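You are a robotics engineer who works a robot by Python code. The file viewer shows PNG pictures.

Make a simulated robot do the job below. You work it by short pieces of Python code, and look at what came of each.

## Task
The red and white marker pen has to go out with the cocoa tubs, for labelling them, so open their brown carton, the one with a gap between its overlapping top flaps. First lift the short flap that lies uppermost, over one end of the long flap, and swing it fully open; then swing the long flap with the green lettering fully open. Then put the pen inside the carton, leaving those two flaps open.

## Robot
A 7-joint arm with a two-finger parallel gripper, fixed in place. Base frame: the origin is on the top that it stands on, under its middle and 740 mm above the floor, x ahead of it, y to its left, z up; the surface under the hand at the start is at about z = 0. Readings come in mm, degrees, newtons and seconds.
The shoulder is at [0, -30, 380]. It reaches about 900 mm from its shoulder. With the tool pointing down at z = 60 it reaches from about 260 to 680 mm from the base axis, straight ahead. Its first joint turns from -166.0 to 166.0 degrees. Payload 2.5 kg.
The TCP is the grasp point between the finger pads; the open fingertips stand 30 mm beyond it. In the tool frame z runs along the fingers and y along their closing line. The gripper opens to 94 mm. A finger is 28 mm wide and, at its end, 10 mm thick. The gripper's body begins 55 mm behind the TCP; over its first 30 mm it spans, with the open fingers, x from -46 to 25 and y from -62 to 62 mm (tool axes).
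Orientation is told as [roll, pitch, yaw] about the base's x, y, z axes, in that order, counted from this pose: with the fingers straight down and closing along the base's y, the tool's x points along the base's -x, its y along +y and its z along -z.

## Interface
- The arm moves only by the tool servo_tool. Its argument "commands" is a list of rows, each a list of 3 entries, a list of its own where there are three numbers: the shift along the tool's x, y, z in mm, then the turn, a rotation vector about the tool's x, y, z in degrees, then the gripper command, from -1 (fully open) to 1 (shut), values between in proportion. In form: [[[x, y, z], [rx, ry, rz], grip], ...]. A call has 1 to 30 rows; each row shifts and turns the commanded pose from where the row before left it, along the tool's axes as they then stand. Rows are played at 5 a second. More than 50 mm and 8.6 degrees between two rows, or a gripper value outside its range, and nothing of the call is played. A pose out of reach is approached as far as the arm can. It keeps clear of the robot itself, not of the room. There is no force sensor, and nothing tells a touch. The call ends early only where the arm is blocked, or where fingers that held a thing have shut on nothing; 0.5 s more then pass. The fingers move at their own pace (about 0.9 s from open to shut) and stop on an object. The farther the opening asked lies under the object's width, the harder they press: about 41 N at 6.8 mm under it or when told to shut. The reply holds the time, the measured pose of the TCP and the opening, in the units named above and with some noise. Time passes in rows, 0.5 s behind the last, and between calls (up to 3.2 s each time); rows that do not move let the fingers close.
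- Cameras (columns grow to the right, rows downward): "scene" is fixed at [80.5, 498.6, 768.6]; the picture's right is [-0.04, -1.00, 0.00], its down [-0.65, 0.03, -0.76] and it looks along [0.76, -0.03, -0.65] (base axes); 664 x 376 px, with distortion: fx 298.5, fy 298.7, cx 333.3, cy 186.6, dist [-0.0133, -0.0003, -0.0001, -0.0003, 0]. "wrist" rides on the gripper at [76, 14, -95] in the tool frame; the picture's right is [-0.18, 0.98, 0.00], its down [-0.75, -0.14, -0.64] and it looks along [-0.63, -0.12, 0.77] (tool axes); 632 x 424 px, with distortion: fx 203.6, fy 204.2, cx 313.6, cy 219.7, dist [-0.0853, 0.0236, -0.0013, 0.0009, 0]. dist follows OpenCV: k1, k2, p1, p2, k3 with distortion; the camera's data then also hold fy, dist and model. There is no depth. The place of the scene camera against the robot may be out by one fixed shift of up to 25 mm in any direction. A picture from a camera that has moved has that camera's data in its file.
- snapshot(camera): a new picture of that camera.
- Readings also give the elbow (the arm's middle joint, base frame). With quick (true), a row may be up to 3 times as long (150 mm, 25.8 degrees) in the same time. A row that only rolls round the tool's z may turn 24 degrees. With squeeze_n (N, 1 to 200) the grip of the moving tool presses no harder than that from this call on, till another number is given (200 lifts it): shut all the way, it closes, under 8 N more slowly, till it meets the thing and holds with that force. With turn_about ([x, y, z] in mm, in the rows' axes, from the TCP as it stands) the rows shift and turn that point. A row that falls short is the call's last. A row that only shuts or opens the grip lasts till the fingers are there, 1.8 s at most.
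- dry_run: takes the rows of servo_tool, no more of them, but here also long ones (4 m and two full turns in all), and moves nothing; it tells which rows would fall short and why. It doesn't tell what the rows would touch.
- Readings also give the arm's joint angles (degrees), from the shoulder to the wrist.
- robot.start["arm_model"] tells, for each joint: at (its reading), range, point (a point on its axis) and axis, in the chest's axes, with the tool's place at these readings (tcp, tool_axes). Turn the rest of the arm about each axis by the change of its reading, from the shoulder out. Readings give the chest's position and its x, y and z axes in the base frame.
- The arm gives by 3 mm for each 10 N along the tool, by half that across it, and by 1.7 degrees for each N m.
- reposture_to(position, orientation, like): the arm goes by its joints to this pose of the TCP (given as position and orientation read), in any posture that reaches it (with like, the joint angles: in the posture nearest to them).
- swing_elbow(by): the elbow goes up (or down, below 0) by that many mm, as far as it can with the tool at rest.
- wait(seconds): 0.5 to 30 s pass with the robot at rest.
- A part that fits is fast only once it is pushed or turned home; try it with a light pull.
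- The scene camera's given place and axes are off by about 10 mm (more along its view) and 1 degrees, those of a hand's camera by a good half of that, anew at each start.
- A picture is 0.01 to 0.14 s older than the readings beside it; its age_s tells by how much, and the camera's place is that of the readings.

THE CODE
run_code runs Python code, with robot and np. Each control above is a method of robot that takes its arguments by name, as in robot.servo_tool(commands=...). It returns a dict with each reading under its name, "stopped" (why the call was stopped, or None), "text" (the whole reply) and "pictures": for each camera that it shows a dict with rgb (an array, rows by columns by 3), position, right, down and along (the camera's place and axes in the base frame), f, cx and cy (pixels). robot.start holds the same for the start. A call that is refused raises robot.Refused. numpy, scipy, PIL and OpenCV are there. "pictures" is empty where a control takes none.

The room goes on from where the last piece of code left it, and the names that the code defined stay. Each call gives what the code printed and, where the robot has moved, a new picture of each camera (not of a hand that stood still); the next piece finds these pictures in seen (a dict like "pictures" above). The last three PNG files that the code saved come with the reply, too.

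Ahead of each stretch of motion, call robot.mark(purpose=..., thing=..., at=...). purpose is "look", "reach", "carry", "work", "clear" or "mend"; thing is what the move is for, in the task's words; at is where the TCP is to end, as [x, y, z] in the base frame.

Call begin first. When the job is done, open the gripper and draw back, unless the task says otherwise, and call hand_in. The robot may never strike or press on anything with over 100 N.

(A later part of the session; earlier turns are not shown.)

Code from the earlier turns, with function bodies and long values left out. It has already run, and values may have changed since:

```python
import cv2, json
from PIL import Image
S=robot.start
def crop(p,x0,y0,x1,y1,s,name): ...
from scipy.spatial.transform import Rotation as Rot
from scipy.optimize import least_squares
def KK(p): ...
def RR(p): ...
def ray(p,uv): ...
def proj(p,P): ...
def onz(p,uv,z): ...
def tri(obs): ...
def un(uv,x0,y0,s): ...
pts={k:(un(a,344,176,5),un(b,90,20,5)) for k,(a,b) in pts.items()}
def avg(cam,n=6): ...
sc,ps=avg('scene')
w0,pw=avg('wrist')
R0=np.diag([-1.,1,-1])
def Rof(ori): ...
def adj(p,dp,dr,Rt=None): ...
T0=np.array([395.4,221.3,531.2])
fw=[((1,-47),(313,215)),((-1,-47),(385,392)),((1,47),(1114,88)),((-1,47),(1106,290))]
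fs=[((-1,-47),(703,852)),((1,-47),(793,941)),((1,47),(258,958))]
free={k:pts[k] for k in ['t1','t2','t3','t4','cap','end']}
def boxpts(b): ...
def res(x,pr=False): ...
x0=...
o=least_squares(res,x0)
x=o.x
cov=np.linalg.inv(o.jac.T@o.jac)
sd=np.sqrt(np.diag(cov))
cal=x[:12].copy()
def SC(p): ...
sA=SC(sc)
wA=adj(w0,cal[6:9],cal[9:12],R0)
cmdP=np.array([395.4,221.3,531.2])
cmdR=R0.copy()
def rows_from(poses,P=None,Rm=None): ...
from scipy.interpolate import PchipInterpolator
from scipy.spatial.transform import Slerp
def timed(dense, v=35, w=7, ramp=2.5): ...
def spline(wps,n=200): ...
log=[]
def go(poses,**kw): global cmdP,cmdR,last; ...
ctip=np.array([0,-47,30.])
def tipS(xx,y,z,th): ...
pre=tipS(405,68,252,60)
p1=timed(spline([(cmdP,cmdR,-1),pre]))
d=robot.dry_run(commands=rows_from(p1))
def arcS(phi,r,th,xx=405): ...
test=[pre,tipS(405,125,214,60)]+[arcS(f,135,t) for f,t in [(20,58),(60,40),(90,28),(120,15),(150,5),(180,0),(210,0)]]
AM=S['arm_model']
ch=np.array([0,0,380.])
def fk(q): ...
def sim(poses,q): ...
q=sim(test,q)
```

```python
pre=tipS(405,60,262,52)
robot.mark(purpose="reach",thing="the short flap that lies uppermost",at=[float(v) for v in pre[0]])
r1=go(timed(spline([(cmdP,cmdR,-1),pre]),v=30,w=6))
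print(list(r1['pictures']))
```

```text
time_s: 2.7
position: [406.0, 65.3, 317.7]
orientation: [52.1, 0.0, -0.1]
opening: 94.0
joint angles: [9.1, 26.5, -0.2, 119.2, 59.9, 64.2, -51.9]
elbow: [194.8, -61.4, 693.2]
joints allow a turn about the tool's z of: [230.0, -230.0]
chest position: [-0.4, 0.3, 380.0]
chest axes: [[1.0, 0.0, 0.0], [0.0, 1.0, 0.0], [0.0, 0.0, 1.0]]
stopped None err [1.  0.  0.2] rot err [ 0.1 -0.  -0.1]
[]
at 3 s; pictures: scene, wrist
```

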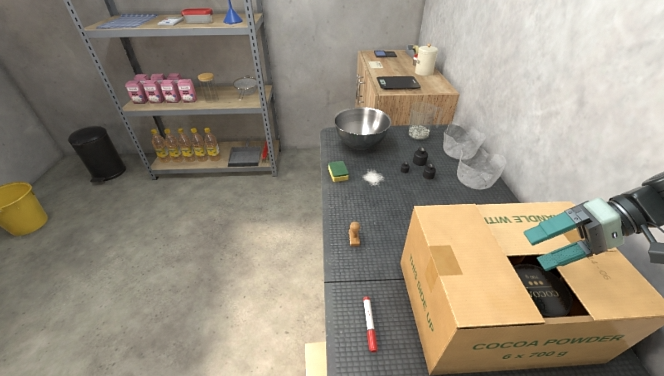

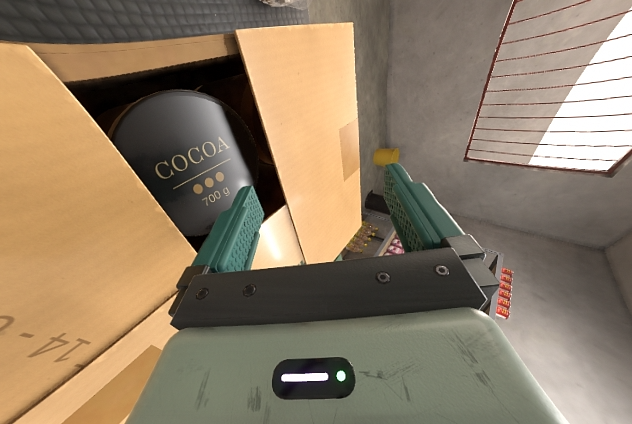

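```python
w1=seen['wrist'];s1=seen['scene'];R1=Rof(r1['orientation'])
print(R1.T@(w1['position']-np.array(r1['position'])), np.round(R1.T@RR(w1),3).tolist(), np.round(R0.T@RR(w0),3).tolist())
def WC(p,Rm): return adj(p,cal[6:9],cal[9:12],Rm)
from PIL import ImageDraw
def over(p,P,box,s,name,gam=1):
    x0,y0,x1,y1=box
    a=(255*(p['rgb'][y0:y1,x0:x1]/255)**gam).astype(np.uint8)
    im=Image.fromarray(a).resize(((x1-x0)*s,(y1-y0)*s),Image.BICUBIC);d=ImageDraw.Draw(im)
    for k,v in P.items():
        u=proj(p,v)[0];u=((u[0]-x0+.5)*s-.5,(u[1]-y0+.5)*s-.5)
        if abs(u[0])<1e4 and abs(u[1])<1e4: d.ellipse([u[0]-3,u[1]-3,u[0]+3,u[1]+3],outline=(0,0,255),width=2);d.text((u[0]+5,u[1]),str(k),fill=(0,0,255))
    im.save(name)
B=boxpts(x[12:20]);B['dot']=x[21+18:24+18];B['t1']=x[21:24];B['t2']=x[24:27]
over(WC(w1,R1),B,(0,0,400,290),4,'a.png',.8)
F={f'{a}{b}':np.array(r1['position'])+R1@[a*13.5,b*47,30] for a in(1,-1) for b in (1,-1)}
over(SC(s1),{**B,**F},(480,190,664,340),8,'b.png',.8)
```

```text
[ 76.9  13.6 -93.7] [[-0.184, -0.754, -0.631], [0.983, -0.141, -0.118], [0.0, -0.642, 0.767]] [[-0.185, -0.754, -0.63], [0.983, -0.142, -0.119], [0.0, -0.641, 0.768]]
at 3 s; pictures: a.png, b.png
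```

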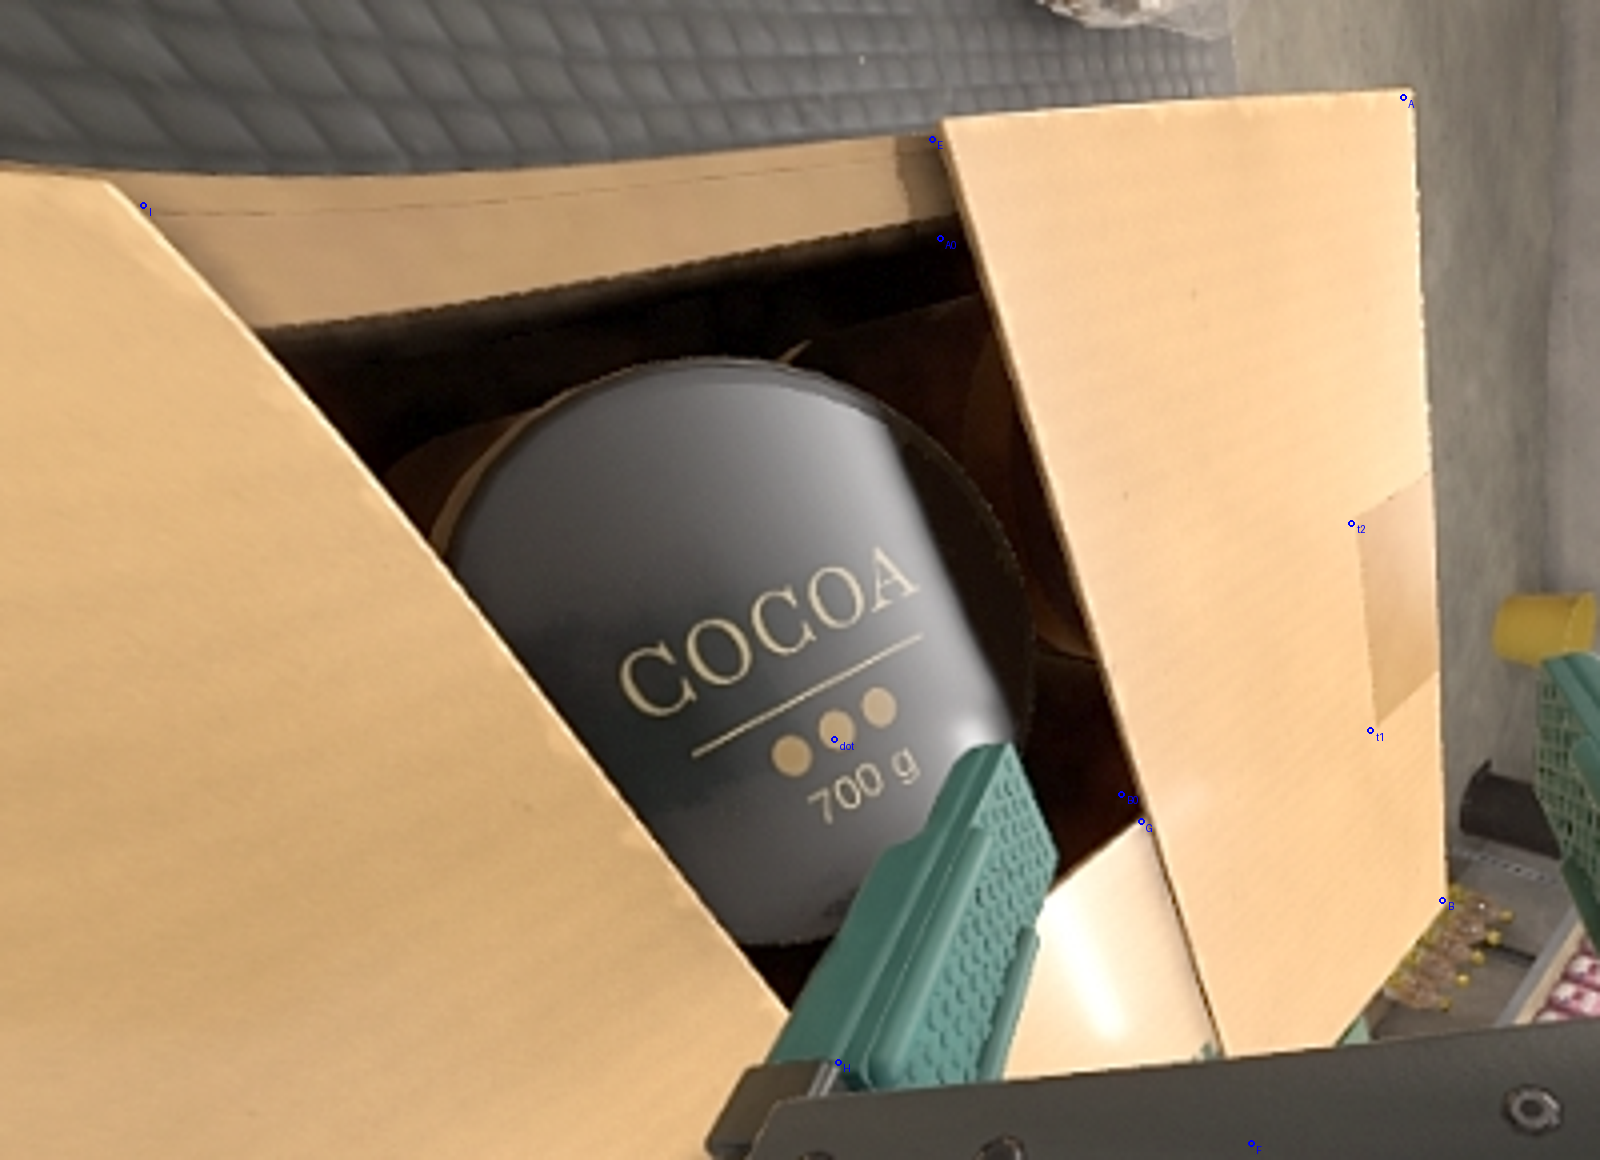

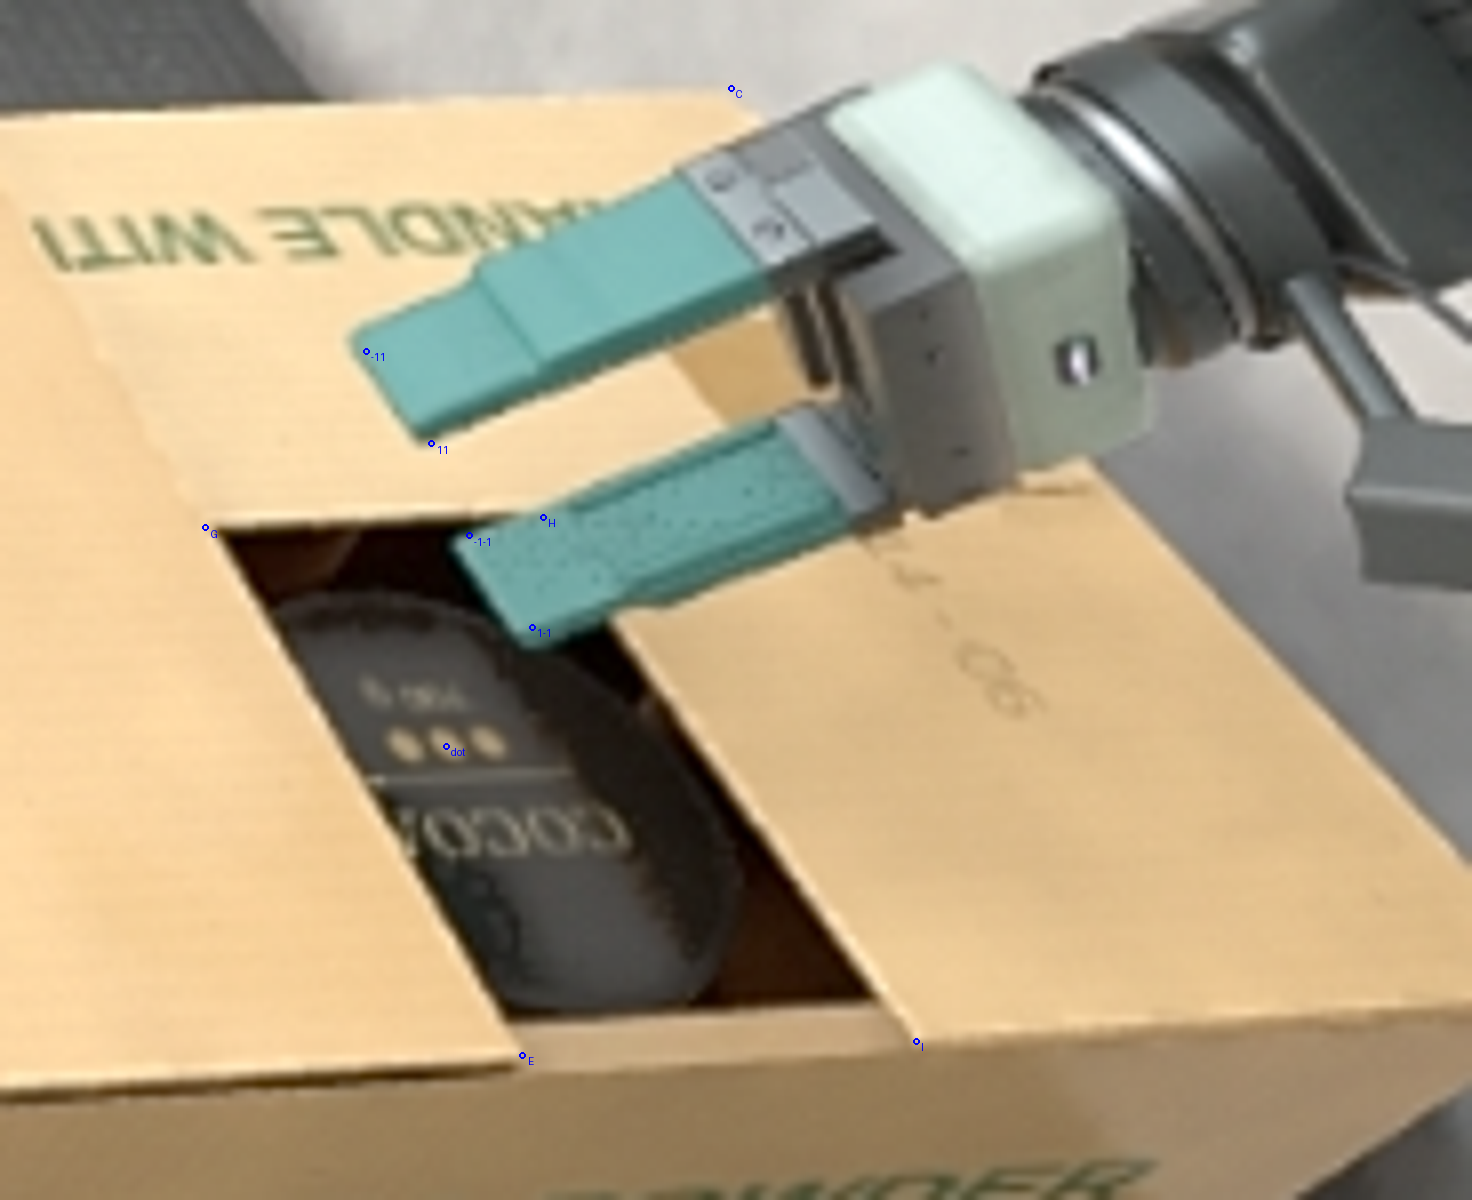

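```python
views={'s':(sc,None),'w0':(w0,R0),'w1':(w1,R1)}
obs=[]
for k in list('ABCEFGHI')+['t1','t2','t3','t4','cap','end']: obs+=[(k,'s',pts[k][0]),(k,'w0',pts[k][1])]
for k in['dot','salt']: obs+=[(k,'s',free[k][0]),(k,'w0',free[k][1])]
for k,uv in dict(A=(1413,88),E=(945,120),I=(106,182),G=(1146,816),B=(1447,899),t1=(1378,724),t2=(1356,518),dot=(837,729)).items(): obs.append((k,'w1',un(uv,0,0,4)))
obs+=[('dotL','w1',un((791,755),0,0,4)),('dotR','w1',un((879,706),0,0,4)),('dotL','w0',un((573,673),170,60,10)),('dotR','w0',un((678,654),170,60,10)),('dotL','s',un((489,742),480,190,8)),('dotR','s',un((404,745),480,190,8))]
known=[('s',T0+R0@[a*13.5,y,30],un(uv,450,60,8),1) for (a,y),uv in fs]+[('w0',T0+R0@[a*13.5,y,30],un(uv,200,150,6),2) for (a,y),uv in fw]
T1=(np.array(r1['position'])+cmdP)/2
known+=[('w1',T1+R1@[a*13.5,y,30],un(uv,200,150,6),2) for (a,y),uv in fw]
known+=[('s',T1+R1@[-13.5,-47,30],un((451,541),480,190,8),1),('s',T1+R1@[13.5,-47,30],un((517,636),480,190,8),1)]
def BA():
    names=sorted({o[0] for o in obs});vs=[v for v in views if v!='s']
    def cams(z):
        C={'s':adj(sc,z[0:3],z[3:6])}
        for i,v in enumerate(vs): C[v]=adj(views[v][0],z[6:9]+z[12+6*i:15+6*i],z[9:12]+z[15+6*i:18+6*i],views[v][1])
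        return C
    n0=12+6*len(vs);z0=np.r_[cal,np.zeros(n0-12)];C=cams(z0)
    z0=np.r_[z0,np.concatenate([tri([(C[v],uv) for k,v,uv in obs if k==n])[0] for n in names])]
    def f(z):
        C=cams(z);X={n:z[n0+3*i:n0+3+3*i] for i,n in enumerate(names)}
        r=[z[0:3]/12,z[3:6],z[6:9]/5,z[9:12]/.6,z[12:n0]/np.tile([.6,.6,.6,.1,.1,.1],len(vs))]
        r+=[(proj(C[v],X[k])[0]-uv)/.5 for k,v,uv in obs]+[(proj(C[v],P)[0]-uv)/sg for v,P,uv,sg in known]
        r+=[[(X['A'][2]-X['B'][2])/1,(X['C'][2]-X['B'][2]+2)/2,X['salt'][2]/4,(X['cap'][2]-9)/3,(X['end'][2]-9)/3]]
        return np.concatenate(r)
    o=least_squares(f,z0,loss='soft_l1');z=o.x;print(o.cost,z[:12])
    return z[:12],{n:z[n0+3*i:n0+3+3*i] for i,n in enumerate(names)},cams(z)
cal,X,C=BA()
for k,v in X.items():print(k,v)
zl=X['dot'][2]
rim=np.array([onz(C['w1'],un(u,0,0,4),zl) for u in [(450,560),(520,440),(700,356),(850,392),(970,485),(1030,620),(780,945)]])
o=least_squares(lambda c:np.linalg.norm(rim[:,:2]-c[:2],axis=1)-c[2],[380,55,60]);print(o.x,o.fun)
```

```text
8.803860385037993 [ -1.4 -12.8 -12.9   0.    0.   -0.3   3.4  -4.5  -4.4   0.1   0.1  -0.7]
A [301.7 260.3 237.8]
B [601.1 258.9 237.9]
C [ 600.6 -149.9  235.7]
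E [301.6 103.8 238. ]
F [604.6 101.5 234.5]
G [443.6 101.4 237.6]
H [446.1   8.1 232.3]
I [302.4   6.3 231.3]
cap [355.4 379.    8.9]
dot [395.3  50.9 206.2]
dotL [395.1  39.5 206.3]
dotR [395.7  62.  206. ]
end [492.1 378.    9.5]
salt [1015.8  278.1   -0.1]
t1 [476.7 211.5 238.8]
t2 [403.7 212.1 237.6]
t3 [506.5 -59.1 238.1]
t4 [466.2 -56.8 239.3]
[383.3  50.2  58.9] [-0.4 -0.2  0.9 -0.4 -0.1 -0.1  0.2]
at 3 s; pictures: none, as the robot has not moved
```

```python
def arcSp(phi,r,xx=415): return [xx,259.5-r*np.cos(np.radians(phi)),235+r*np.sin(np.radians(phi))]
def tippath(wp,mk,n=300):
    wp=np.array(wp,float);s=np.r_[0,np.cumsum(np.linalg.norm(np.diff(wp[:,:3],axis=0),axis=1)+1e-6)]
    return [mk(*a) for a in PchipInterpolator(s,wp)(np.linspace(0,s[-1],n))]
ins=timed(tippath([[405,60,262,52],[412,90,229,58],[415,106,221,60],[415,123,221,60]],tipS),v=13,w=4,ramp=1.5)
robot.mark(purpose="work",thing="the short flap that lies uppermost",at=[float(v) for v in tipS(*arcSp(60,132),42)[0]])
lift=timed(tippath([[415,123,221,60]]+[arcSp(f,r)+[t] for f,r,t in [(0,136,60),(10,136,58),(20,135.5,55),(30,135,52),(40,134,49),(50,133,45.5),(60,132,42)]],tipS),v=16,w=4,ramp=1.5)
print(len(ins),len(lift))
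r2=go(ins+lift)
```

```text
7 12
time_s: 6.9
position: [415.8, 209.2, 404.3]
orientation: [42.0, 0.0, 0.1]
opening: 94.0
joint angles: [-9.2, 17.4, 5.4, 109.0, 50.5, 54.3, -17.0]
elbow: [141.3, -4.8, 718.8]
joints allow a turn about the tool's z of: [190.0, -160.0]
chest position: [-0.4, 0.3, 380.0]
chest axes: [[1.0, 0.0, 0.0], [0.0, 1.0, 0.0], [0.0, 0.0, 1.0]]
stopped None err [0.8 0.8 1.2] rot err [-0.  -0.   0.1]
at 7 s; pictures: scene, wrist
```

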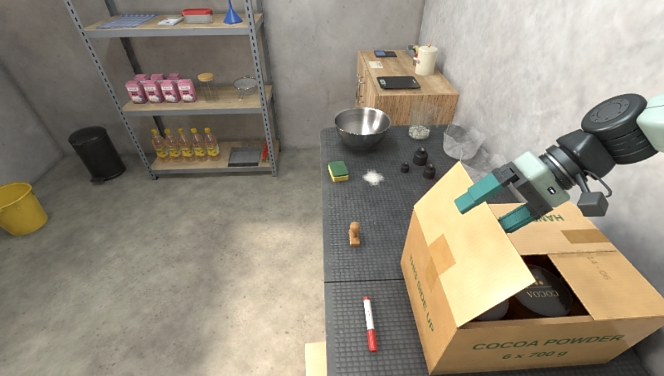

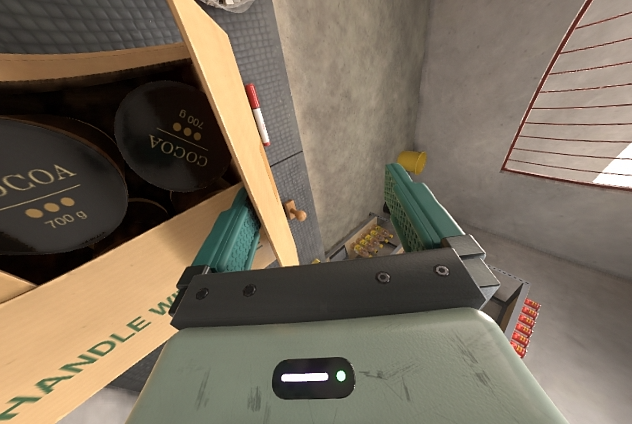

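```python
def flapS(phi,xx,r=157): return np.array([xx,259.7-r*np.cos(np.radians(phi)),236+r*np.sin(np.radians(phi))])
def angS(p,uv,xx):
    a=np.arange(0,271,.5);e=np.linalg.norm(proj(p,[flapS(f,xx) for f in a])-uv,axis=1);return a[e.argmin()],round(e.min(),1)
print(angS(SC(seen['scene']),(535,279),301.6),angS(SC(seen['scene']),(461,161),603))
prof=[(60,132,42),(70,131,38),(80,130,34),(90,130,30),(100,130,26),(112,130,21),(125,130,16)]
robot.mark(purpose="work",thing="the short flap that lies uppermost",at=[float(v) for v in tipS(*arcSp(125,130),16)[0]])
r3=go(timed(tippath([arcSp(f,r)+[t] for f,r,t in prof],tipS),v=18,w=4,ramp=1.5))
```

```text
(np.float64(61.0), np.float64(2.4)) (np.float64(58.0), np.float64(0.7))
time_s: 9.6
position: [414.4, 370.8, 383.3]
orientation: [15.7, 0.0, 0.1]
opening: 94.0
joint angles: [-40.2, 32.1, -0.7, 80.4, 14.7, 58.2, 32.7]
elbow: [171.5, 115.7, 669.3]
joints allow a turn about the tool's z of: [160.0, -250.0]
chest position: [-0.4, 0.3, 380.0]
chest axes: [[1.0, 0.0, 0.0], [0.0, 1.0, 0.0], [0.0, 0.0, 1.0]]
stopped None err [-0.6 -0.2  0. ] rot err [-0.3 -0.   0.1]
at 10 s; pictures: scene, wrist
```

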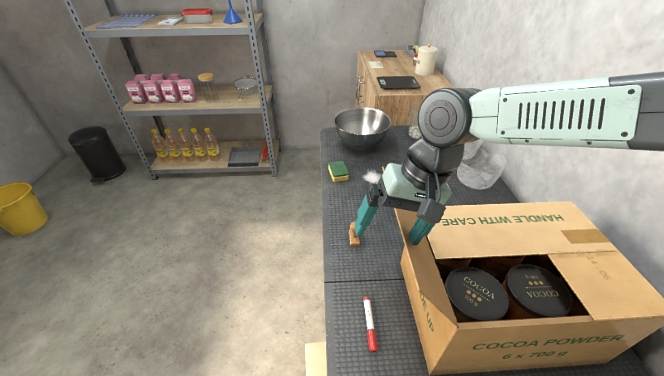

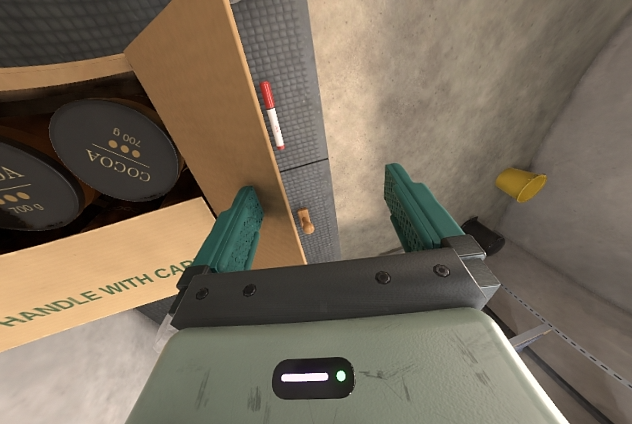

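```python
s3=seen['scene'];w3=seen['wrist']
def boxshift(p):
    g=lambda a:cv2.cvtColor(a,cv2.COLOR_RGB2GRAY).astype(np.float32)
    m=cv2.matchTemplate(g(p['rgb'][318:376,455:645]),g(sc['rgb'][332:364,470:600]),cv2.TM_CCOEFF_NORMED);_,v,_,l=cv2.minMaxLoc(m);return (l[0]-15,l[1]-14,round(v,3))
print(boxshift(s3))
prof=[(125,130,16),(133,130,13),(142,130,10),(150,130,7)]
robot.mark(purpose="work",thing="the short flap that lies uppermost",at=[float(v) for v in tipS(*arcSp(150,130),7)[0]])
r4=go(timed(tippath([arcSp(f,r)+[t] for f,r,t in prof],tipS),v=14,w=4,ramp=1.5))
print(boxshift(robot.snapshot(camera='scene')['pictures']['scene']))
```

```text
(0, 0, 0.997)
time_s: 11.1
position: [415.1, 415.1, 336.1]
orientation: [7.1, -0.1, 0.1]
opening: 94.0
joint angles: [-47.3, 42.6, -3.7, 69.1, 8.5, 63.5, 41.2]
elbow: [187.4, 168.8, 625.1]
joints allow a turn about the tool's z of: [150.0, -240.0]
chest position: [-0.4, 0.3, 380.0]
chest axes: [[1.0, 0.0, 0.0], [0.0, 1.0, 0.0], [0.0, 0.0, 1.0]]
stopped None err [0.1 0.  0.6] rot err [ 0.1 -0.1  0.1]
(0, 0, 0.994)
at 11 s; pictures: scene, wrist
```

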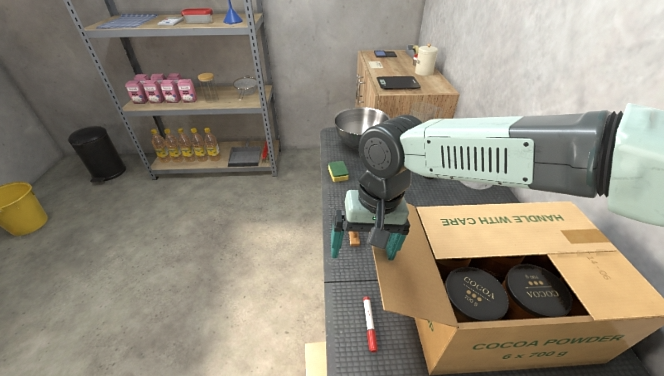

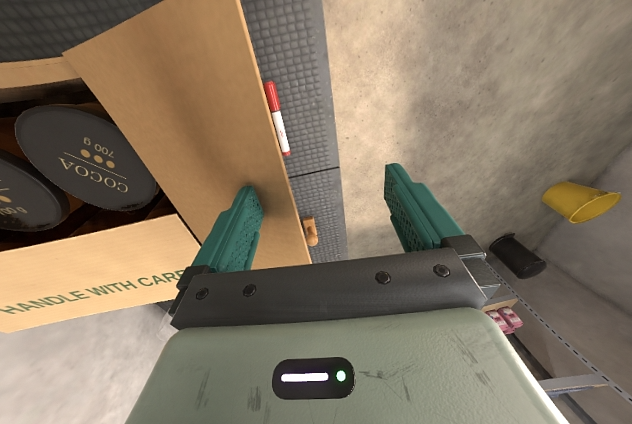

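```python
s4=seen['scene'];w4=seen['wrist']
print(angS(SC(s4),(383,310),301.6))
prof=[(150,130,7),(160,130,4),(170,130,2),(180,130,0)]
robot.mark(purpose="work",thing="the short flap that lies uppermost",at=[float(v) for v in tipS(*arcSp(180,130),0)[0]])
r5=go(timed(tippath([arcSp(f,r)+[t] for f,r,t in prof],tipS),v=14,w=4,ramp=1.5))
print(boxshift(robot.snapshot(camera='scene')['pictures']['scene']))
```

```text
(np.float64(151.5), np.float64(0.3))
time_s: 13.1
position: [415.9, 435.7, 264.6]
orientation: [-0.2, 0.0, 0.0]
opening: 94.0
joint angles: [-51.1, 53.2, -5.8, 61.4, 5.0, 65.8, 45.6]
elbow: [203.2, 213.2, 566.5]
joints allow a turn about the tool's z of: [150.0, -240.0]
chest position: [-0.4, 0.3, 380.0]
chest axes: [[1.0, 0.0, 0.0], [0.0, 1.0, 0.0], [0.0, 0.0, 1.0]]
stopped None err [ 0.9 -0.8 -0.4] rot err [-0.2  0.   0. ]
(0, 0, 0.995)
at 13 s; pictures: scene, wrist
```

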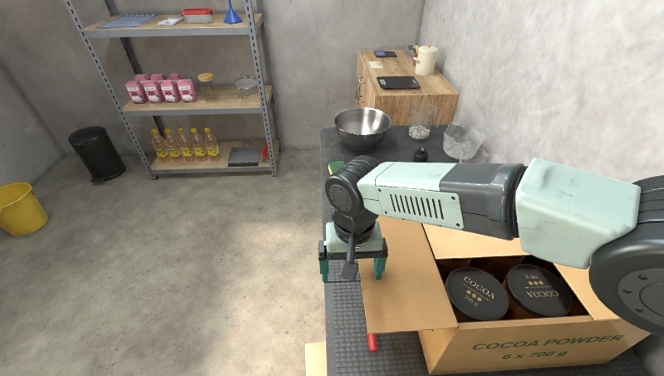

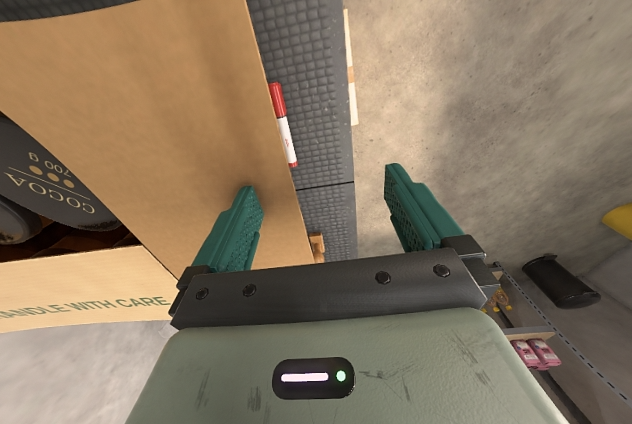

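```python
s5=seen['scene'];w5=seen['wrist']
print(angS(SC(s5),(367,332.5),301.6))
prof=[(180,130,0),(170,130,0),(158,131,0)]
robot.mark(purpose="clear",thing="the short flap that lies uppermost",at=[float(v) for v in tipS(*arcSp(158,131),0)[0]])
r6=go(timed(tippath([arcSp(f,r)+[t] for f,r,t in prof],tipS),v=18,w=4,ramp=1.5))
```

```text
(np.float64(180.5), np.float64(0.2))
time_s: 14.4
position: [415.1, 428.3, 313.4]
orientation: [-0.2, 0.0, 0.0]
opening: 94.0
joint angles: [-51.5, 49.2, -7.7, 60.5, 6.2, 70.9, 44.4]
elbow: [193.3, 201.5, 592.4]
joints allow a turn about the tool's z of: [140.0, -240.0]
chest position: [-0.4, 0.3, 380.0]
chest axes: [[1.0, 0.0, 0.0], [0.0, 1.0, 0.0], [0.0, 0.0, 1.0]]
stopped None err [ 0.1  0.3 -0.7] rot err [-0.2  0.   0. ]
at 14 s; pictures: scene, wrist
```

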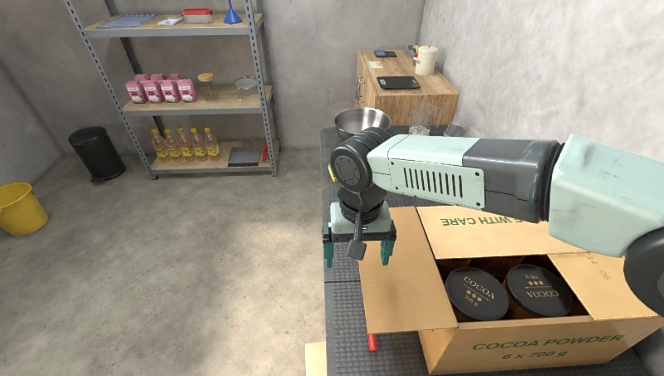

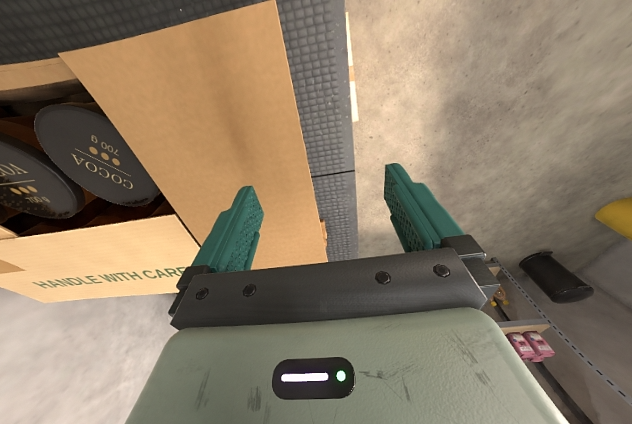

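```python
s6=seen['scene'];w6=seen['wrist']
crop(w0,330,0,410,30,12,'t0.png');crop(w1,240,0,320,30,12,'t1.png');crop(w3,200,0,280,30,12,'t2.png')
im=Image.new('RGB',(960,1080))
for i in range(3): im.paste(Image.open(f't{i}.png'),(0,360*i))
im.save('a.png')
P,Rm,Ps,As=fk(r6['joint angles']);print(P,Ps)
over(SC(s6),{i:Ps[i] for i in range(3,7)},(300,100,664,300),5,'b.png')
crop(w5,230,60,340,190,9,'c.png')
```

```text
[415.2 427.4 313.5] [[  0.  -30.  270. ]
 [  0.  -30.  380. ]
 [ 51.7  35.  451.7]
 [191.3 202.4 591. ]
 [267.3 282.4 591.6]
 [415.9 428.  518.5]
 [415.7 427.8 448.5]]
at 14 s; pictures: a.png, b.png, c.png
```

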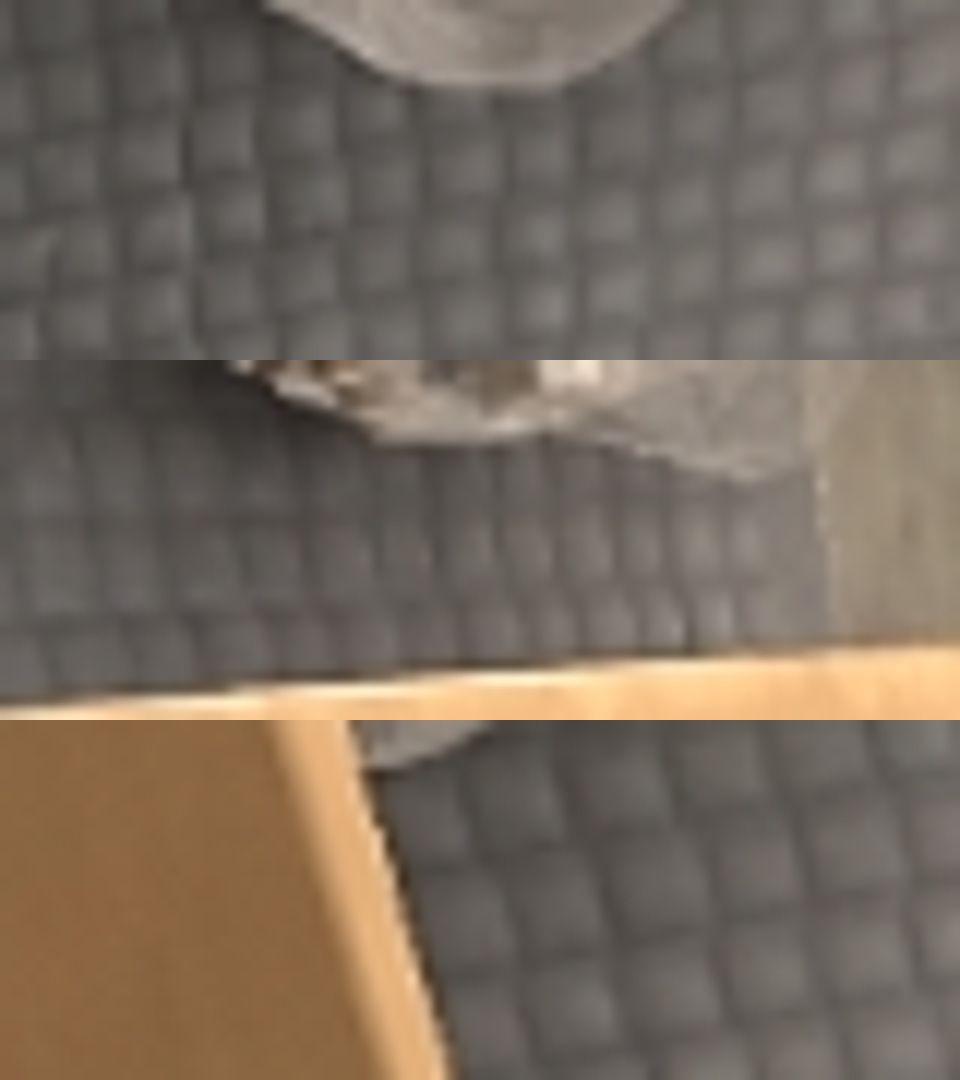

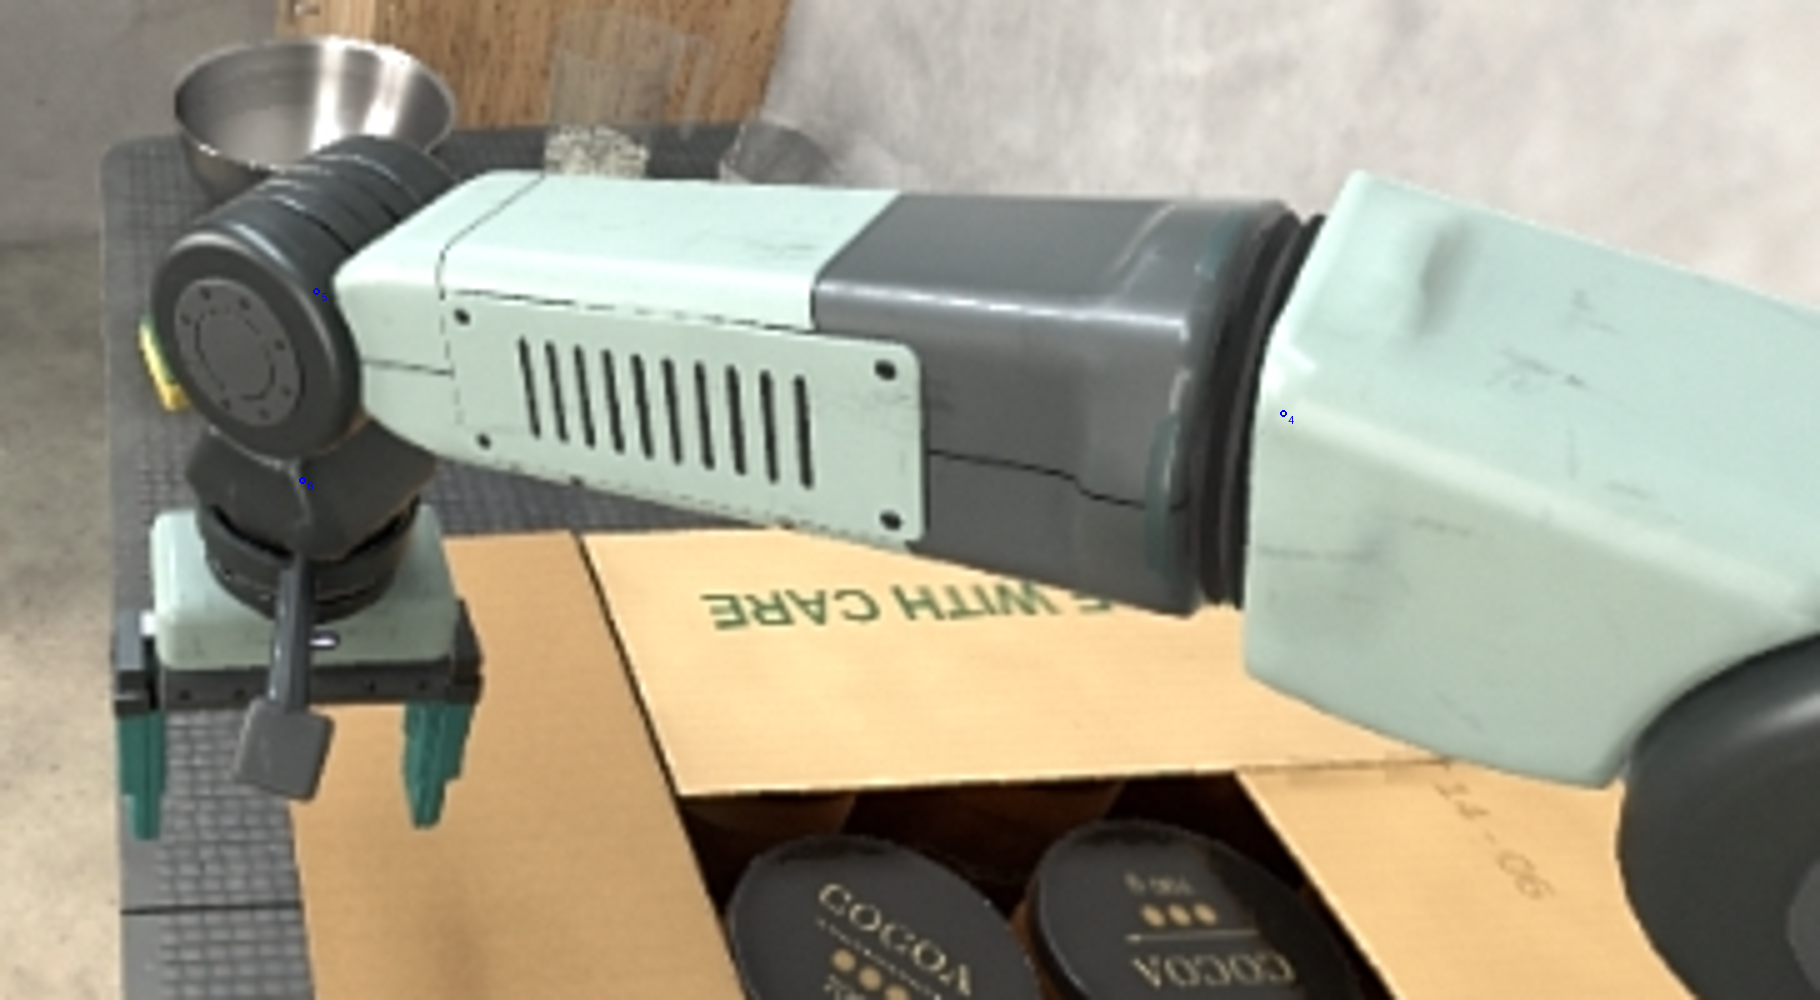

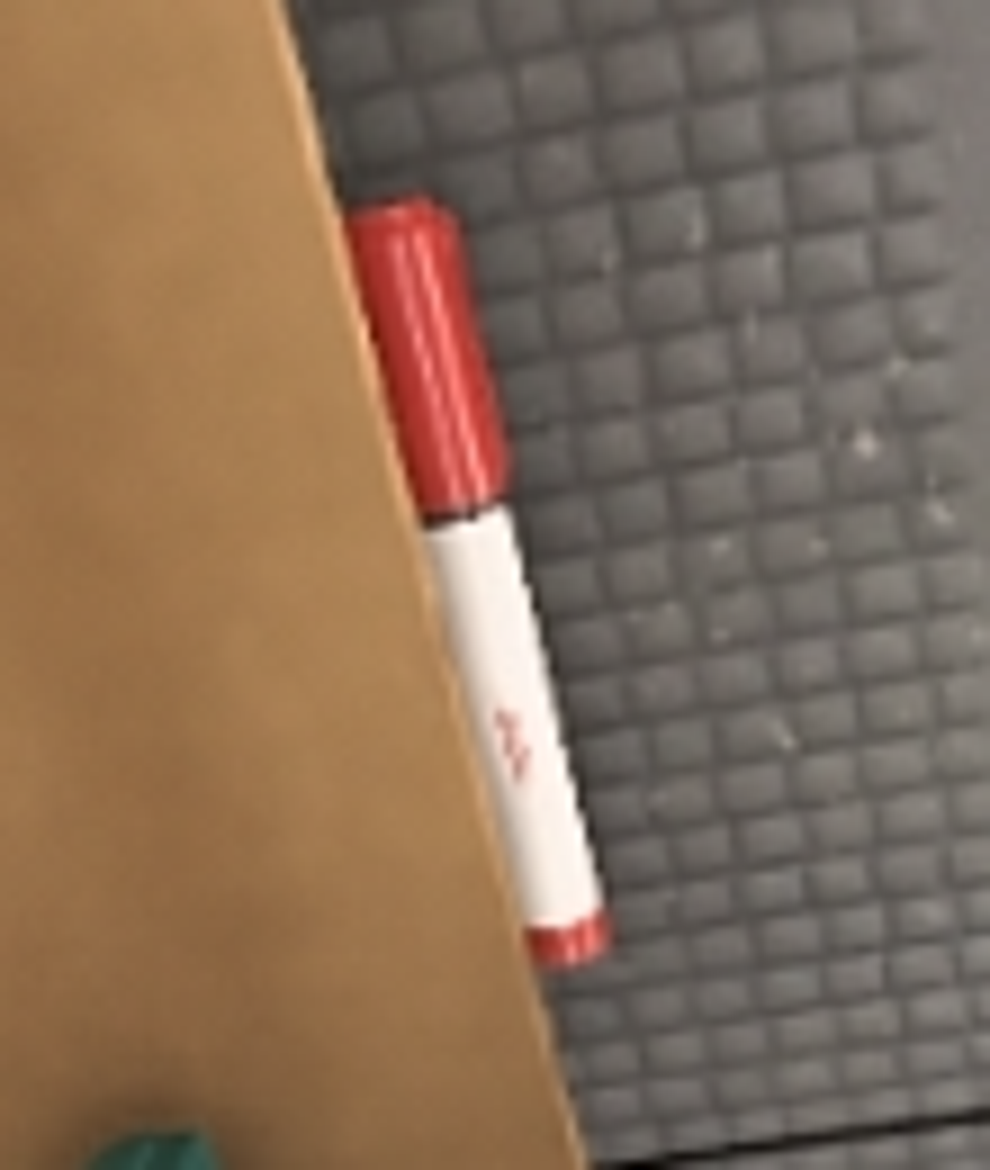

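```python
R3,R4,R5,R6=[Rof(r['orientation']) for r in (r3,r4,r5,r6)]
print('cup rim',tri([(WC(w0,R0),(371,7)),(WC(w1,R1),(303,9.5)),(WC(w3,R3),(230,4))]),'cup base',onz(WC(w1,R1),(276,6.7),0))
print('flap change',np.abs(s5['rgb'][300:338,358:400].astype(float)-s6['rgb'][300:338,358:400]).mean(2).max())
LP={f'e{y}':[444.5,y,235] for y in (8,60,118,180,256)};LP.update({f'h{y}':[601.5,y,235] for y in (-150,0,118,256)})
over(SC(s3),LP,(400,190,664,340),6,'a.png',.8);over(WC(w3,R3),LP,(0,40,280,360),4,'b.png',.7)
cL=np.array([0,47,30.])
def RL(th): return Rot.from_euler('y',-th,degrees=True).as_matrix()@Rof([0,0,90])
def tipL(xx,y,z,th):
    Rm=RL(th);return (np.array([xx,y,z])-Rm@cL,Rm,-1)
def arcLp(phi,r,y=120): return [601-r*np.cos(np.radians(phi)),y,233+r*np.sin(np.radians(phi))]
preL=tipL(412,120,266,46)
mid=(np.array([418,290,350.]),Slerp([0,1],Rot.from_matrix([cmdR,preL[1]]))(.5).as_matrix(),-1)
pL=timed(spline([(cmdP,cmdR,-1),mid,preL]),v=30,w=7)
q=sim(pL,r6['joint angles']);print()
testL=[tipL(440,120,222,52),tipL(464,120,216,52)]+[tipL(*arcLp(f,132),t) for f,t in[(15,52),(30,50),(60,45),(90,40),(120,35),(150,30),(165,27),(180,25)]]
q=sim(testL,q)
print(robot.dry_run(commands=rows_from(pL+testL))['text'])
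```

```text
cup rim (array([258.1, 356.2,  91.6]), [4.2, 1.4, 3.3]) cup base [233.7 390.2   0. ]
flap change 33.333333333333336
[415.1 422.4 316.8] [-51.8  48.1  -7.9  62.    5.1  70.2  42.9] elbow [187.9 200.1 596.5] wrist [412.2 425.2 521.7]
[415.3 411.1 322. ] [-52.2  46.3  -8.3  64.7   2.8  69.2  39.8] elbow [182.1 195.6 606. ] wrist [406.3 419.2 526.6]
[415.6 393.8 329.2] [-52.8  43.5  -8.9  69.   -0.7  67.3  35.3] elbow [173.1 188.1 620. ] wrist [397.  409.1 532.8]
[416.  376.  335.5] [-53.3  40.6  -9.4  73.6  -4.3  65.   31. ] elbow [163.7 179.7 633.7] wrist [387.  397.5 537.3]
[416.4 357.8 340.9] [-53.9  37.7 -10.   78.4  -8.1  62.1  27.1] elbow [154.2 170.5 646.8] wrist [376.7 384.3 540.3]
[416.8 339.1 345.2] [-54.5  34.8 -10.6  83.4 -12.   58.8  23.4] elbow [144.6 160.5 659.2] wrist [366.  369.4 541.5]
[417.3 319.9 348.2] [-55.   32.  -11.4  88.7 -16.1  55.1  20.1] elbow [135.1 149.8 670.8] wrist [355.2 352.8 540.8]
[417.7 300.1 349.8] [-55.5  29.2 -12.3  94.1 -20.6  50.9  17.2] elbow [125.8 138.7 681.4] wrist [344.4 334.3 538.1]
[418.3 279.7 349.9] [-56.   26.6 -13.4  99.6 -25.4  46.4  14.9] elbow [116.8 127.5 690.9] wrist [333.8 313.9 533.5]
[418.8 258.8 349.2] [-56.6  24.  -14.9 105.2 -30.9  41.5  13.3] elbow [108.2 116.4 699.4] wrist [323.4 291.7 527.6]
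[419.4 237.3 347.5] [-57.3  21.7 -16.9 110.8 -37.3  36.4  12.5] elbow [100.  105.6 706.7] wrist [313.5 267.6 520.4]
[420.  215.3 344.9] [-58.4  19.6 -19.8 116.3 -45.1  31.   13.1] elbow [ 92.3  95.8 712.8] wrist [304.3 241.7 512. ]
[420.7 192.5 341. ] [-60.2  17.9 -24.  121.8 -55.4  25.2  16.1] elbow [ 85.2  88.2 717.5] wrist [295.7 214.  502.1]
[421.5 169.1 335.9] [-63.3  17.  -30.4 127.1 -70.7  19.2  24. ] elbow [ 78.6  84.5 720.4] wrist [288.  184.5 490.7]
[422.2 145.  329.1] [-65.5  16.8 -36.5 132.2 -98.6  14.6  44.1] elbow [ 75.8  82.9 721.5] wrist [281.3 153.1 477.8]
[422.8 128.4 323.7] [ -58.7   15.6  -31.7  135.4 -120.8   16.3   59.9] elbow [ 83.8  69.9 723.7] wrist [277.4 131.2 468.2]
[423.1 120.  320.6] [ -54.2   15.1  -28.3  137.  -130.2   17.9   65.8] elbow [ 88.7  62.7 724.5] wrist [275.6 120.  463.1]

[445.3 120.  277.5] [ -43.5   24.9  -17.7  137.5 -148.3   32.2   85.8] elbow [143.   89.9 696.7] wrist [283.8 120.  403.7]
[469.3 120.  271.5] [ -41.1   27.7  -17.4  133.5 -150.6   30.8   86.8] elbow [159.2  94.  687.3] wrist [307.8 120.  397.7]
[478.8 120.  322.7] [ -46.    21.1  -23.8  130.7 -143.3   22.    77. ] elbow [124.5  77.3 708.8] wrist [317.2 120.  448.9]
[493.9 120.  354.3] [ -52.9   19.4  -33.4  125.5 -133.4   12.    65.8] elbow [107.5  78.  714.6] wrist [336.9 120.  486.1]
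[547.  120.  401.8] [ -67.1   30.3  -61.4  109.5 -127.   -15.3   63.3] elbow [107.9 141.7 686.6] wrist [402.1 120.  546.7]
[617.7 120.  418.2] [ -55.9   41.2  -61.9   89.1 -129.1  -33.9   69.9] elbow [169.5 161.9 643.7] wrist [485.9 120.  575.2]
[688.3 120.  398.8] [ -42.2   53.   -58.6   66.3 -128.9  -47.7   76.7] elbow [246.2 150.5 584.8] wrist [570.7 120.  566.8]
[741.  120.  348.5] [ -29.7   65.8  -56.2   41.4 -128.5  -58.4   85.7] elbow [312.5 112.7 510.9] wrist [638.5 120.  526. ]
[756.8 120.  315.2] [ -22.2   73.7  -55.8   23.9 -128.7  -65.2   92.8] elbow [342.1  76.1 462.8] wrist [663.7 120.  497.9]
[762.9 120.  280.1] [ -18.3   79.   -55.5   14.7 -128.8  -67.6   96.7] elbow [357.8  44.  420.9] wrist [672.4 119.5 464.4]
would fall short: row 27 (row 27: the arm is stretched; short by 12.0 mm and 1.0 degrees; no clear posture reaches the last pose from here; it does with the tool turned by [0.0, -30.0, 0.0] degrees about the base axes)
at 14 s; pictures: scene, wrist, a.png, b.png
```

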